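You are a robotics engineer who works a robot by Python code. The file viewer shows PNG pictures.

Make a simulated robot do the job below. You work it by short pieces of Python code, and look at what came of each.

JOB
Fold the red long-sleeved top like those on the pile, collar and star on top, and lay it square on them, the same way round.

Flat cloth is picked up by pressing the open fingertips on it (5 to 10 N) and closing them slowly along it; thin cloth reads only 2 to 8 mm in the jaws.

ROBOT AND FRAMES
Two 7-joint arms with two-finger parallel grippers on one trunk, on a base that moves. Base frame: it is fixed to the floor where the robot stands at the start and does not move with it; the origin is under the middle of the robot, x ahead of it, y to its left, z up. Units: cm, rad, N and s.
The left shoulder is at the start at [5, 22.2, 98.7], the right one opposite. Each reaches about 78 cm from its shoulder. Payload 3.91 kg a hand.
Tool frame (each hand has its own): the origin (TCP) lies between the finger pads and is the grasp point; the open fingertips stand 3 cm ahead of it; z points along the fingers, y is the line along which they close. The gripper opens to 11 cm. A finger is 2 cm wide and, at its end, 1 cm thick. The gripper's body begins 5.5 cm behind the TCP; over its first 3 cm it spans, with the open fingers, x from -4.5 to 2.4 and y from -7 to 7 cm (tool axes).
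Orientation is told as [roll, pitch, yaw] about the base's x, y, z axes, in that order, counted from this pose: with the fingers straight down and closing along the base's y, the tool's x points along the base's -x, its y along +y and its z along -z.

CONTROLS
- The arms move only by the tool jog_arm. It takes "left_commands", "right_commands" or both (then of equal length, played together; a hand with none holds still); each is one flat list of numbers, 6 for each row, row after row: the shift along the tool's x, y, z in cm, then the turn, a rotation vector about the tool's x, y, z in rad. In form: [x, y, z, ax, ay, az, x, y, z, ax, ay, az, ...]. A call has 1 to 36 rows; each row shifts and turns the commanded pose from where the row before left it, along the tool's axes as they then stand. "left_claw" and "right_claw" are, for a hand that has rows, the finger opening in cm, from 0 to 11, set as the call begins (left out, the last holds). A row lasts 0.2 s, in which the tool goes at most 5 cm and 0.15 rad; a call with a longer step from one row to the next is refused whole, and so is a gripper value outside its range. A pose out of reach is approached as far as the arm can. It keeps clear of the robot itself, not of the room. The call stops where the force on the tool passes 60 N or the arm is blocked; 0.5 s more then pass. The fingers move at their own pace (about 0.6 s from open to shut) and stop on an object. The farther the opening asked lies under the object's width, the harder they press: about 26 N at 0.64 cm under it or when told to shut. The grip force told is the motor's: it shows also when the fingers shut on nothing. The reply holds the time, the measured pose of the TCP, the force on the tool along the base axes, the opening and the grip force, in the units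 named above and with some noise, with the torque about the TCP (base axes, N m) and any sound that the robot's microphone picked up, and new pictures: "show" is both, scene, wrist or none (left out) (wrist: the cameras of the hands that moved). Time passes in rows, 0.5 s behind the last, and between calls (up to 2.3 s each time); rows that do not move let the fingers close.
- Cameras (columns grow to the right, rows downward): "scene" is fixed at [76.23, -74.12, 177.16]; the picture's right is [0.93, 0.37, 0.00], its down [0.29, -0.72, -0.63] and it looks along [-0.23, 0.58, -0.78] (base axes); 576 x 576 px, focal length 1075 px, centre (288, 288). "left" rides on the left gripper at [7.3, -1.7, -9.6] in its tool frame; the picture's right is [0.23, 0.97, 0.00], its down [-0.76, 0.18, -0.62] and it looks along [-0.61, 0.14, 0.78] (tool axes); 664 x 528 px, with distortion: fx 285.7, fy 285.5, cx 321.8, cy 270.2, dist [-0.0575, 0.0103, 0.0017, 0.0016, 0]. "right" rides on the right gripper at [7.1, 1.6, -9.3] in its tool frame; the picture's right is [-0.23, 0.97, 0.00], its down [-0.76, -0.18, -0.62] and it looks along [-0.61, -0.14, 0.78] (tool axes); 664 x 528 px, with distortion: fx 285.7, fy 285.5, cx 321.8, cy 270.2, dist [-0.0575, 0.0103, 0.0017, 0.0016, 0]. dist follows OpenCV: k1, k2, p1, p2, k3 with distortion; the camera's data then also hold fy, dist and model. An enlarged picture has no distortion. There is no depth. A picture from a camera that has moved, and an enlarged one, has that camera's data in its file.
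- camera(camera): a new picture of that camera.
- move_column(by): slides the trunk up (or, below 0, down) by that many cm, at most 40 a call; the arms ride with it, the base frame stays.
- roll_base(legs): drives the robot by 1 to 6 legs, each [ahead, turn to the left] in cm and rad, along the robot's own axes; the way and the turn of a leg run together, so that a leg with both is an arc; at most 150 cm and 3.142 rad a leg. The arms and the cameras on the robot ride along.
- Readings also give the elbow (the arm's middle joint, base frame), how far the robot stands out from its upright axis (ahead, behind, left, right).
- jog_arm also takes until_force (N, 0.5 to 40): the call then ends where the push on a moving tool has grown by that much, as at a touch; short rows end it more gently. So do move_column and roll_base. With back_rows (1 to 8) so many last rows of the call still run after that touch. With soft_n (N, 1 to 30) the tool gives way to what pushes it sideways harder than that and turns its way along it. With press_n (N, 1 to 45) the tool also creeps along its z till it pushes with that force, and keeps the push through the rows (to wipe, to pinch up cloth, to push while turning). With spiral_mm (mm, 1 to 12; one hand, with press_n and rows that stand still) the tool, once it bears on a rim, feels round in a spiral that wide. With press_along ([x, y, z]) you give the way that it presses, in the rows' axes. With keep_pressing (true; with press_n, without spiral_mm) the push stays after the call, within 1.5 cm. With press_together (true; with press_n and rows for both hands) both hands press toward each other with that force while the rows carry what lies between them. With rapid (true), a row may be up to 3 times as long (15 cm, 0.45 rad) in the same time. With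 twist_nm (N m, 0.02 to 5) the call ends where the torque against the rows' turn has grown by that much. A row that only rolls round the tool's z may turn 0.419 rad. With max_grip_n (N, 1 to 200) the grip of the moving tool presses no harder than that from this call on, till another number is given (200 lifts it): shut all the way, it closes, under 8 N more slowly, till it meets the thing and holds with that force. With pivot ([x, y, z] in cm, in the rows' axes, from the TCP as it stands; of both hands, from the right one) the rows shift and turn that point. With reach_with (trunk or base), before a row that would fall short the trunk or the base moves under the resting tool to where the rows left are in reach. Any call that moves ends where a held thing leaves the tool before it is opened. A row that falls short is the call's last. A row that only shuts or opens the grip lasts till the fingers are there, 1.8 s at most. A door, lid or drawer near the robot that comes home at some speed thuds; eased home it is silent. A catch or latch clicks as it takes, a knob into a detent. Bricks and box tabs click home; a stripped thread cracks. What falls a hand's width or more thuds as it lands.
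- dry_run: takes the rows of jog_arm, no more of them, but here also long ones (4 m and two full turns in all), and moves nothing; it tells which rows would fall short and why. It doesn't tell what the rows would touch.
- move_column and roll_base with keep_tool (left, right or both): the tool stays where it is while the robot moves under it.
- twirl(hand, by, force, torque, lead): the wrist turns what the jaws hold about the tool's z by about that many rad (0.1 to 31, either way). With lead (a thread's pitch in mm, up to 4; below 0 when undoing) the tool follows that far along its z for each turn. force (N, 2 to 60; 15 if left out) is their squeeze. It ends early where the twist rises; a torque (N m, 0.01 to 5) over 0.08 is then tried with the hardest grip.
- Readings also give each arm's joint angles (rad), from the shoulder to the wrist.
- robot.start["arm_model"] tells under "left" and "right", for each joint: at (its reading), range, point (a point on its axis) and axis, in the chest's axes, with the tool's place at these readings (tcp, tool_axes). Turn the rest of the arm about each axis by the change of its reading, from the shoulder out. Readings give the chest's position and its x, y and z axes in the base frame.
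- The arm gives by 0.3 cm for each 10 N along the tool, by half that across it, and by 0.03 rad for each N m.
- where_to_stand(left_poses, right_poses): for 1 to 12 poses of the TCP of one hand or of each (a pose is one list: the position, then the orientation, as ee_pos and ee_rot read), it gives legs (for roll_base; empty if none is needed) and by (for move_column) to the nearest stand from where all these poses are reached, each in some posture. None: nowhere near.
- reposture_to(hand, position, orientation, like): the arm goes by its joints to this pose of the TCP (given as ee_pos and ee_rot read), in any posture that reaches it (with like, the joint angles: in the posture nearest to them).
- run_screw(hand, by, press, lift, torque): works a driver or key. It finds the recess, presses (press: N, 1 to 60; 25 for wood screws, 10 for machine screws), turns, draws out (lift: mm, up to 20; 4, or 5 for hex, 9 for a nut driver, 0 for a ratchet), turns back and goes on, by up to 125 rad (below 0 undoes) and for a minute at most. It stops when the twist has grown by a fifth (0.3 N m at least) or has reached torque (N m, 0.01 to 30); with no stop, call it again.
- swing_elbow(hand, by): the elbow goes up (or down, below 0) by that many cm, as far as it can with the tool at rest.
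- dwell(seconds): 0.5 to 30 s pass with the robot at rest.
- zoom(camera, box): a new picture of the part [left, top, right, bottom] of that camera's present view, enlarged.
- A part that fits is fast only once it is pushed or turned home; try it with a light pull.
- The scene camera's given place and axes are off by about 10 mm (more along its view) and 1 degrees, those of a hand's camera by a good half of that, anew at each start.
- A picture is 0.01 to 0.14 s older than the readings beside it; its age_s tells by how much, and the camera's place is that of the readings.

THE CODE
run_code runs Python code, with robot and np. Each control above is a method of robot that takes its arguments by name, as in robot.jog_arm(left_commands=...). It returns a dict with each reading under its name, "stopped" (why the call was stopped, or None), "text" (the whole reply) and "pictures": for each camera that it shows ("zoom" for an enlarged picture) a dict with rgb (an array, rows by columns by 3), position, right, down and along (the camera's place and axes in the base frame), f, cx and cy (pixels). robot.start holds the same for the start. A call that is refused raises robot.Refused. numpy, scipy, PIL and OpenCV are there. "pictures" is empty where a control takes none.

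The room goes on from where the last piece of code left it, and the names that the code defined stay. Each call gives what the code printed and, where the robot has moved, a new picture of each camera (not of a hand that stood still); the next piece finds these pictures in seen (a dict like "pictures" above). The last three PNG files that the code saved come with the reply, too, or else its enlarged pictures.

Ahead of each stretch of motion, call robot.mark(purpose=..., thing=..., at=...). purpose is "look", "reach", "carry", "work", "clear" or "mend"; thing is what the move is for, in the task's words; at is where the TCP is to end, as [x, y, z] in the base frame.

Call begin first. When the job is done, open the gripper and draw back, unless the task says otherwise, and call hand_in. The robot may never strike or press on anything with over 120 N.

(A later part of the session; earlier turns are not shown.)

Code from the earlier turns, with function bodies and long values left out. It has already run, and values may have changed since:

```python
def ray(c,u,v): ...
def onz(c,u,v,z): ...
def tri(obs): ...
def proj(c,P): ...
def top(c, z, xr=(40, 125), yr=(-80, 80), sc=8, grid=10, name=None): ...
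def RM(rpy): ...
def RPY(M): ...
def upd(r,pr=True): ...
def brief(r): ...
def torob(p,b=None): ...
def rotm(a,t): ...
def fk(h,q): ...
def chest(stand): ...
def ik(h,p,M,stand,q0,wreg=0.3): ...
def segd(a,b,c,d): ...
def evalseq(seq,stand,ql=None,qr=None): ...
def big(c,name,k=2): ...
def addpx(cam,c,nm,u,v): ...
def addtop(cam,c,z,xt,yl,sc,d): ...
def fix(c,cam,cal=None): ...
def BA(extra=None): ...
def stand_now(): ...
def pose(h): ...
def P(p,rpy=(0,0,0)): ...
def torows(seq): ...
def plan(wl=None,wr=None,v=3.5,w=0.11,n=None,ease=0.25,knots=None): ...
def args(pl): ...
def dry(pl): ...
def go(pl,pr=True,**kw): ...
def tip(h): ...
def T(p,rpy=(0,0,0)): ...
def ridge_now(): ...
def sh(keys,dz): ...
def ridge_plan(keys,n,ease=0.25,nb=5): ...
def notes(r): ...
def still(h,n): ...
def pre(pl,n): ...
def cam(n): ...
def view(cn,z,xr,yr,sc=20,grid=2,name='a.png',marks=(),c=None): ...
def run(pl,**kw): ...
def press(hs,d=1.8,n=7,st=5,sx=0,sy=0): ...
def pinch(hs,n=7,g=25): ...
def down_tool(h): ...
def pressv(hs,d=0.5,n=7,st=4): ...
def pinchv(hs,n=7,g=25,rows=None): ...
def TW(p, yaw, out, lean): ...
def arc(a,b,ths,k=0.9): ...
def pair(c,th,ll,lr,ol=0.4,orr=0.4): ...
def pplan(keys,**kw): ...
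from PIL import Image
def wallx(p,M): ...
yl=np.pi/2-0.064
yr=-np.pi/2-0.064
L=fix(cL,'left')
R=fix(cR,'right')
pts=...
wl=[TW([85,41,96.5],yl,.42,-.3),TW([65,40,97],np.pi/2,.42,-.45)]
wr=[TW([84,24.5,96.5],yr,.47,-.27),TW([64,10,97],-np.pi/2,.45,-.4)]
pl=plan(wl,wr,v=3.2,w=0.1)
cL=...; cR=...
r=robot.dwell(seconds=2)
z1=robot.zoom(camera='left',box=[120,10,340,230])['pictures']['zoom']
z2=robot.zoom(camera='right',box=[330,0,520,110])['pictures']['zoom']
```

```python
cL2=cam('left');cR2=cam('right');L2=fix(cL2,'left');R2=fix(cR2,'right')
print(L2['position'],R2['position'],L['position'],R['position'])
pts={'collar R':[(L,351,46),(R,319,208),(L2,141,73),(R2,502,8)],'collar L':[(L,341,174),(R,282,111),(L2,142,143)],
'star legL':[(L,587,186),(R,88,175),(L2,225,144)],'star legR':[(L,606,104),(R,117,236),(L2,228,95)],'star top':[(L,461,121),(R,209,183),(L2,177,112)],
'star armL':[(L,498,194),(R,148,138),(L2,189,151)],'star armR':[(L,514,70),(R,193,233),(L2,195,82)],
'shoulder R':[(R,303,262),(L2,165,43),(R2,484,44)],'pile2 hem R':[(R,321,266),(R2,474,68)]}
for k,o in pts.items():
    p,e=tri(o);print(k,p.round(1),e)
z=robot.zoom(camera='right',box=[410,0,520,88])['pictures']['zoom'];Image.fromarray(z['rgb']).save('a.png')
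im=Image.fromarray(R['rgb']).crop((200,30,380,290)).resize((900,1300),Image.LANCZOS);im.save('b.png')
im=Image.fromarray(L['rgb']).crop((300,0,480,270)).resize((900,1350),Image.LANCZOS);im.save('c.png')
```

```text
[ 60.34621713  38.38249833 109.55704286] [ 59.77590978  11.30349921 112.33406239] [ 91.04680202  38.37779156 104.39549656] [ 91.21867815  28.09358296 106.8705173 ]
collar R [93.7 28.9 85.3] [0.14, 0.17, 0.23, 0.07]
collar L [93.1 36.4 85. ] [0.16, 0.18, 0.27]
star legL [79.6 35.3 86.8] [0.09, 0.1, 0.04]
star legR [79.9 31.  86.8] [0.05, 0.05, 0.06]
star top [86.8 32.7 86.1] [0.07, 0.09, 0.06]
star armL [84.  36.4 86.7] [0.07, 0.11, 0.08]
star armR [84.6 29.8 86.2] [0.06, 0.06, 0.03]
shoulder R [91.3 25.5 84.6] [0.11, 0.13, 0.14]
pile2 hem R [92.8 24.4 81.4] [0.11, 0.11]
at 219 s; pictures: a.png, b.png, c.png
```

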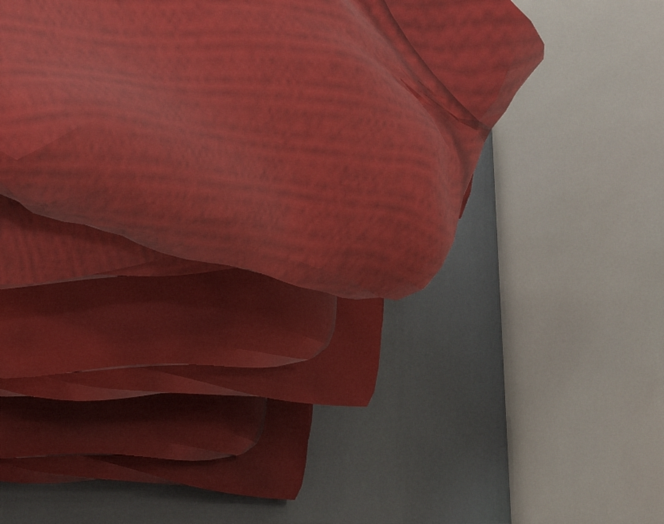

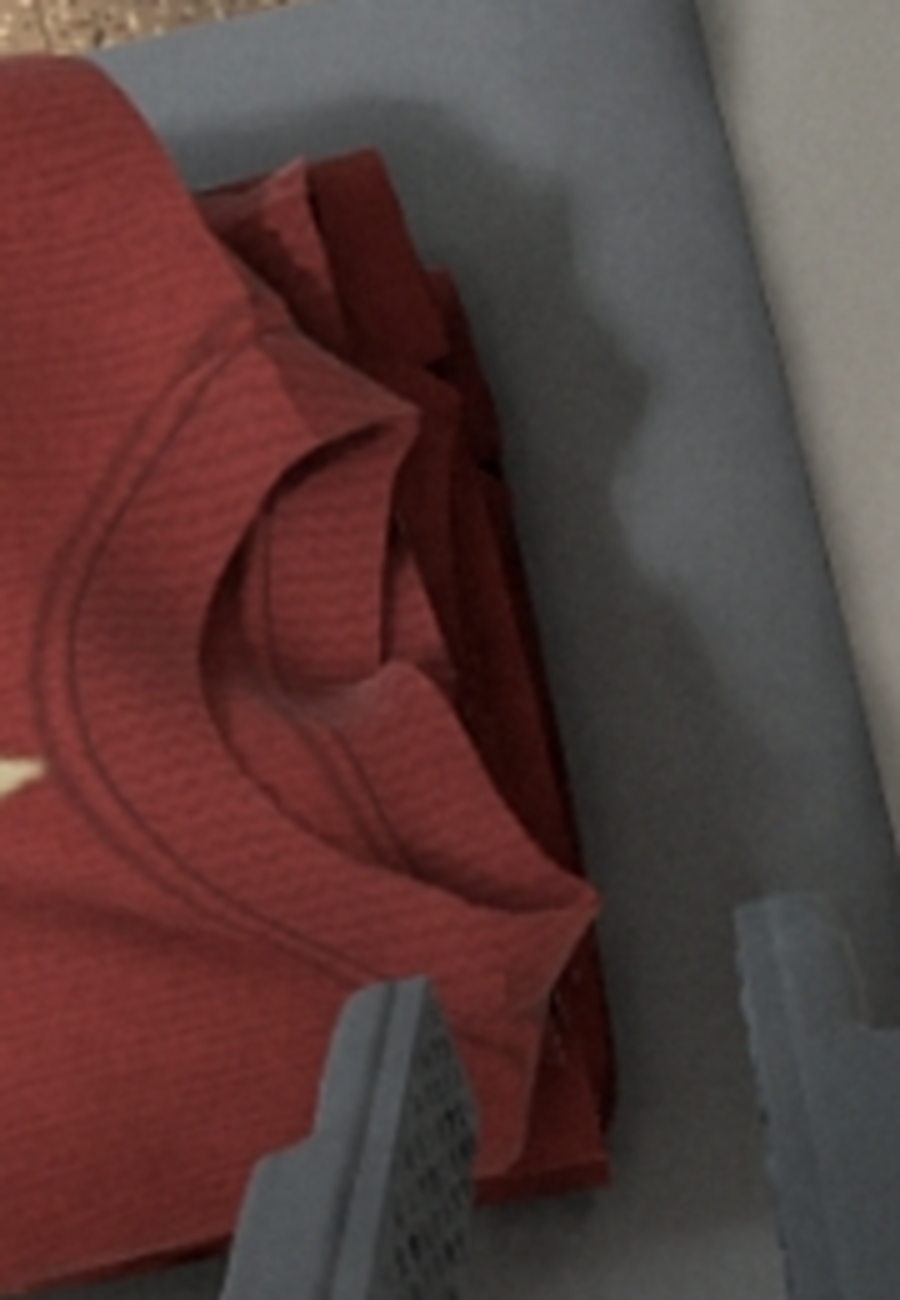

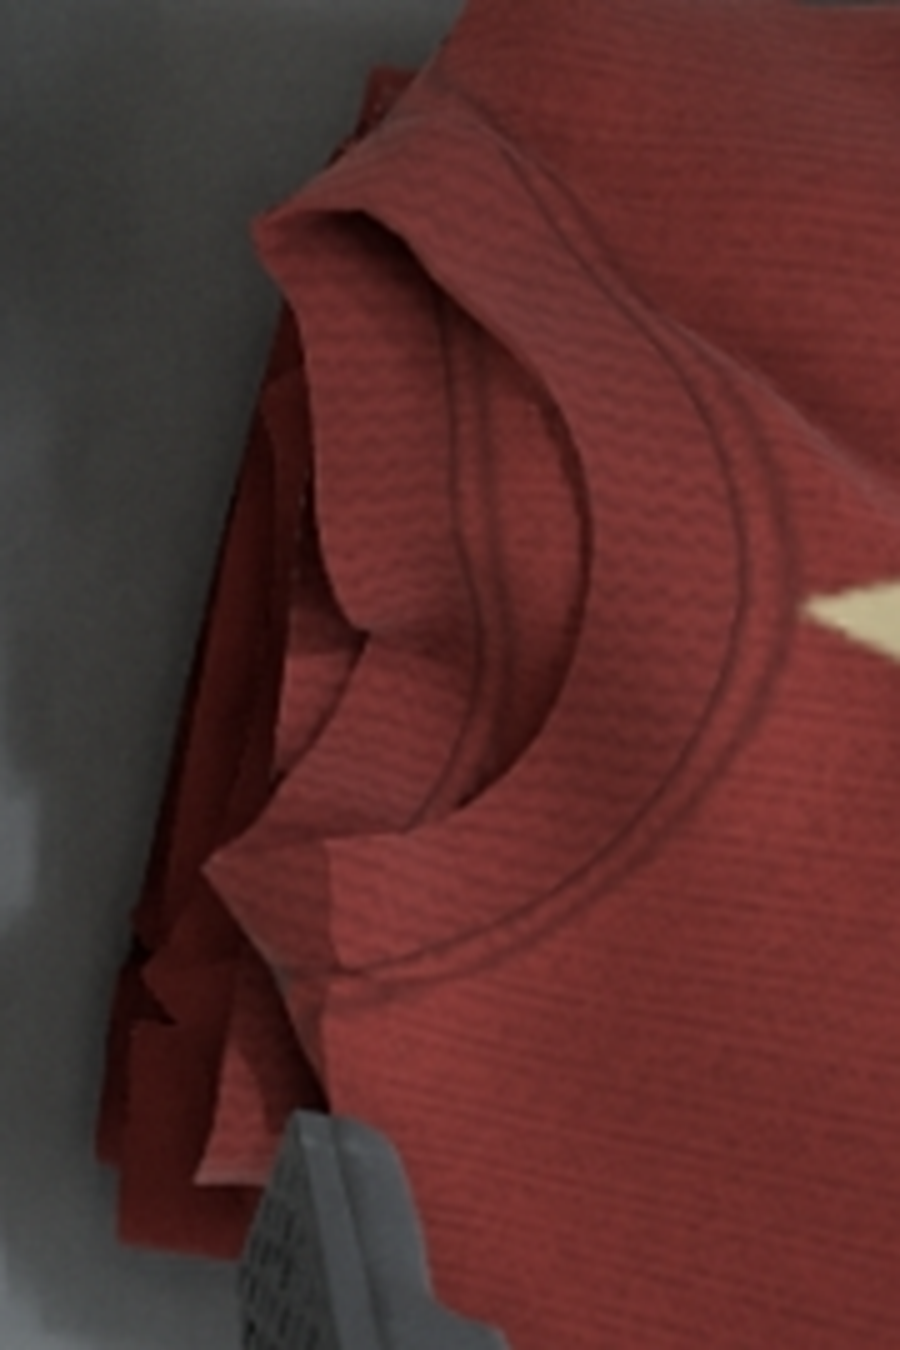

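Request:
hand_in()

```text
Handed in.
```

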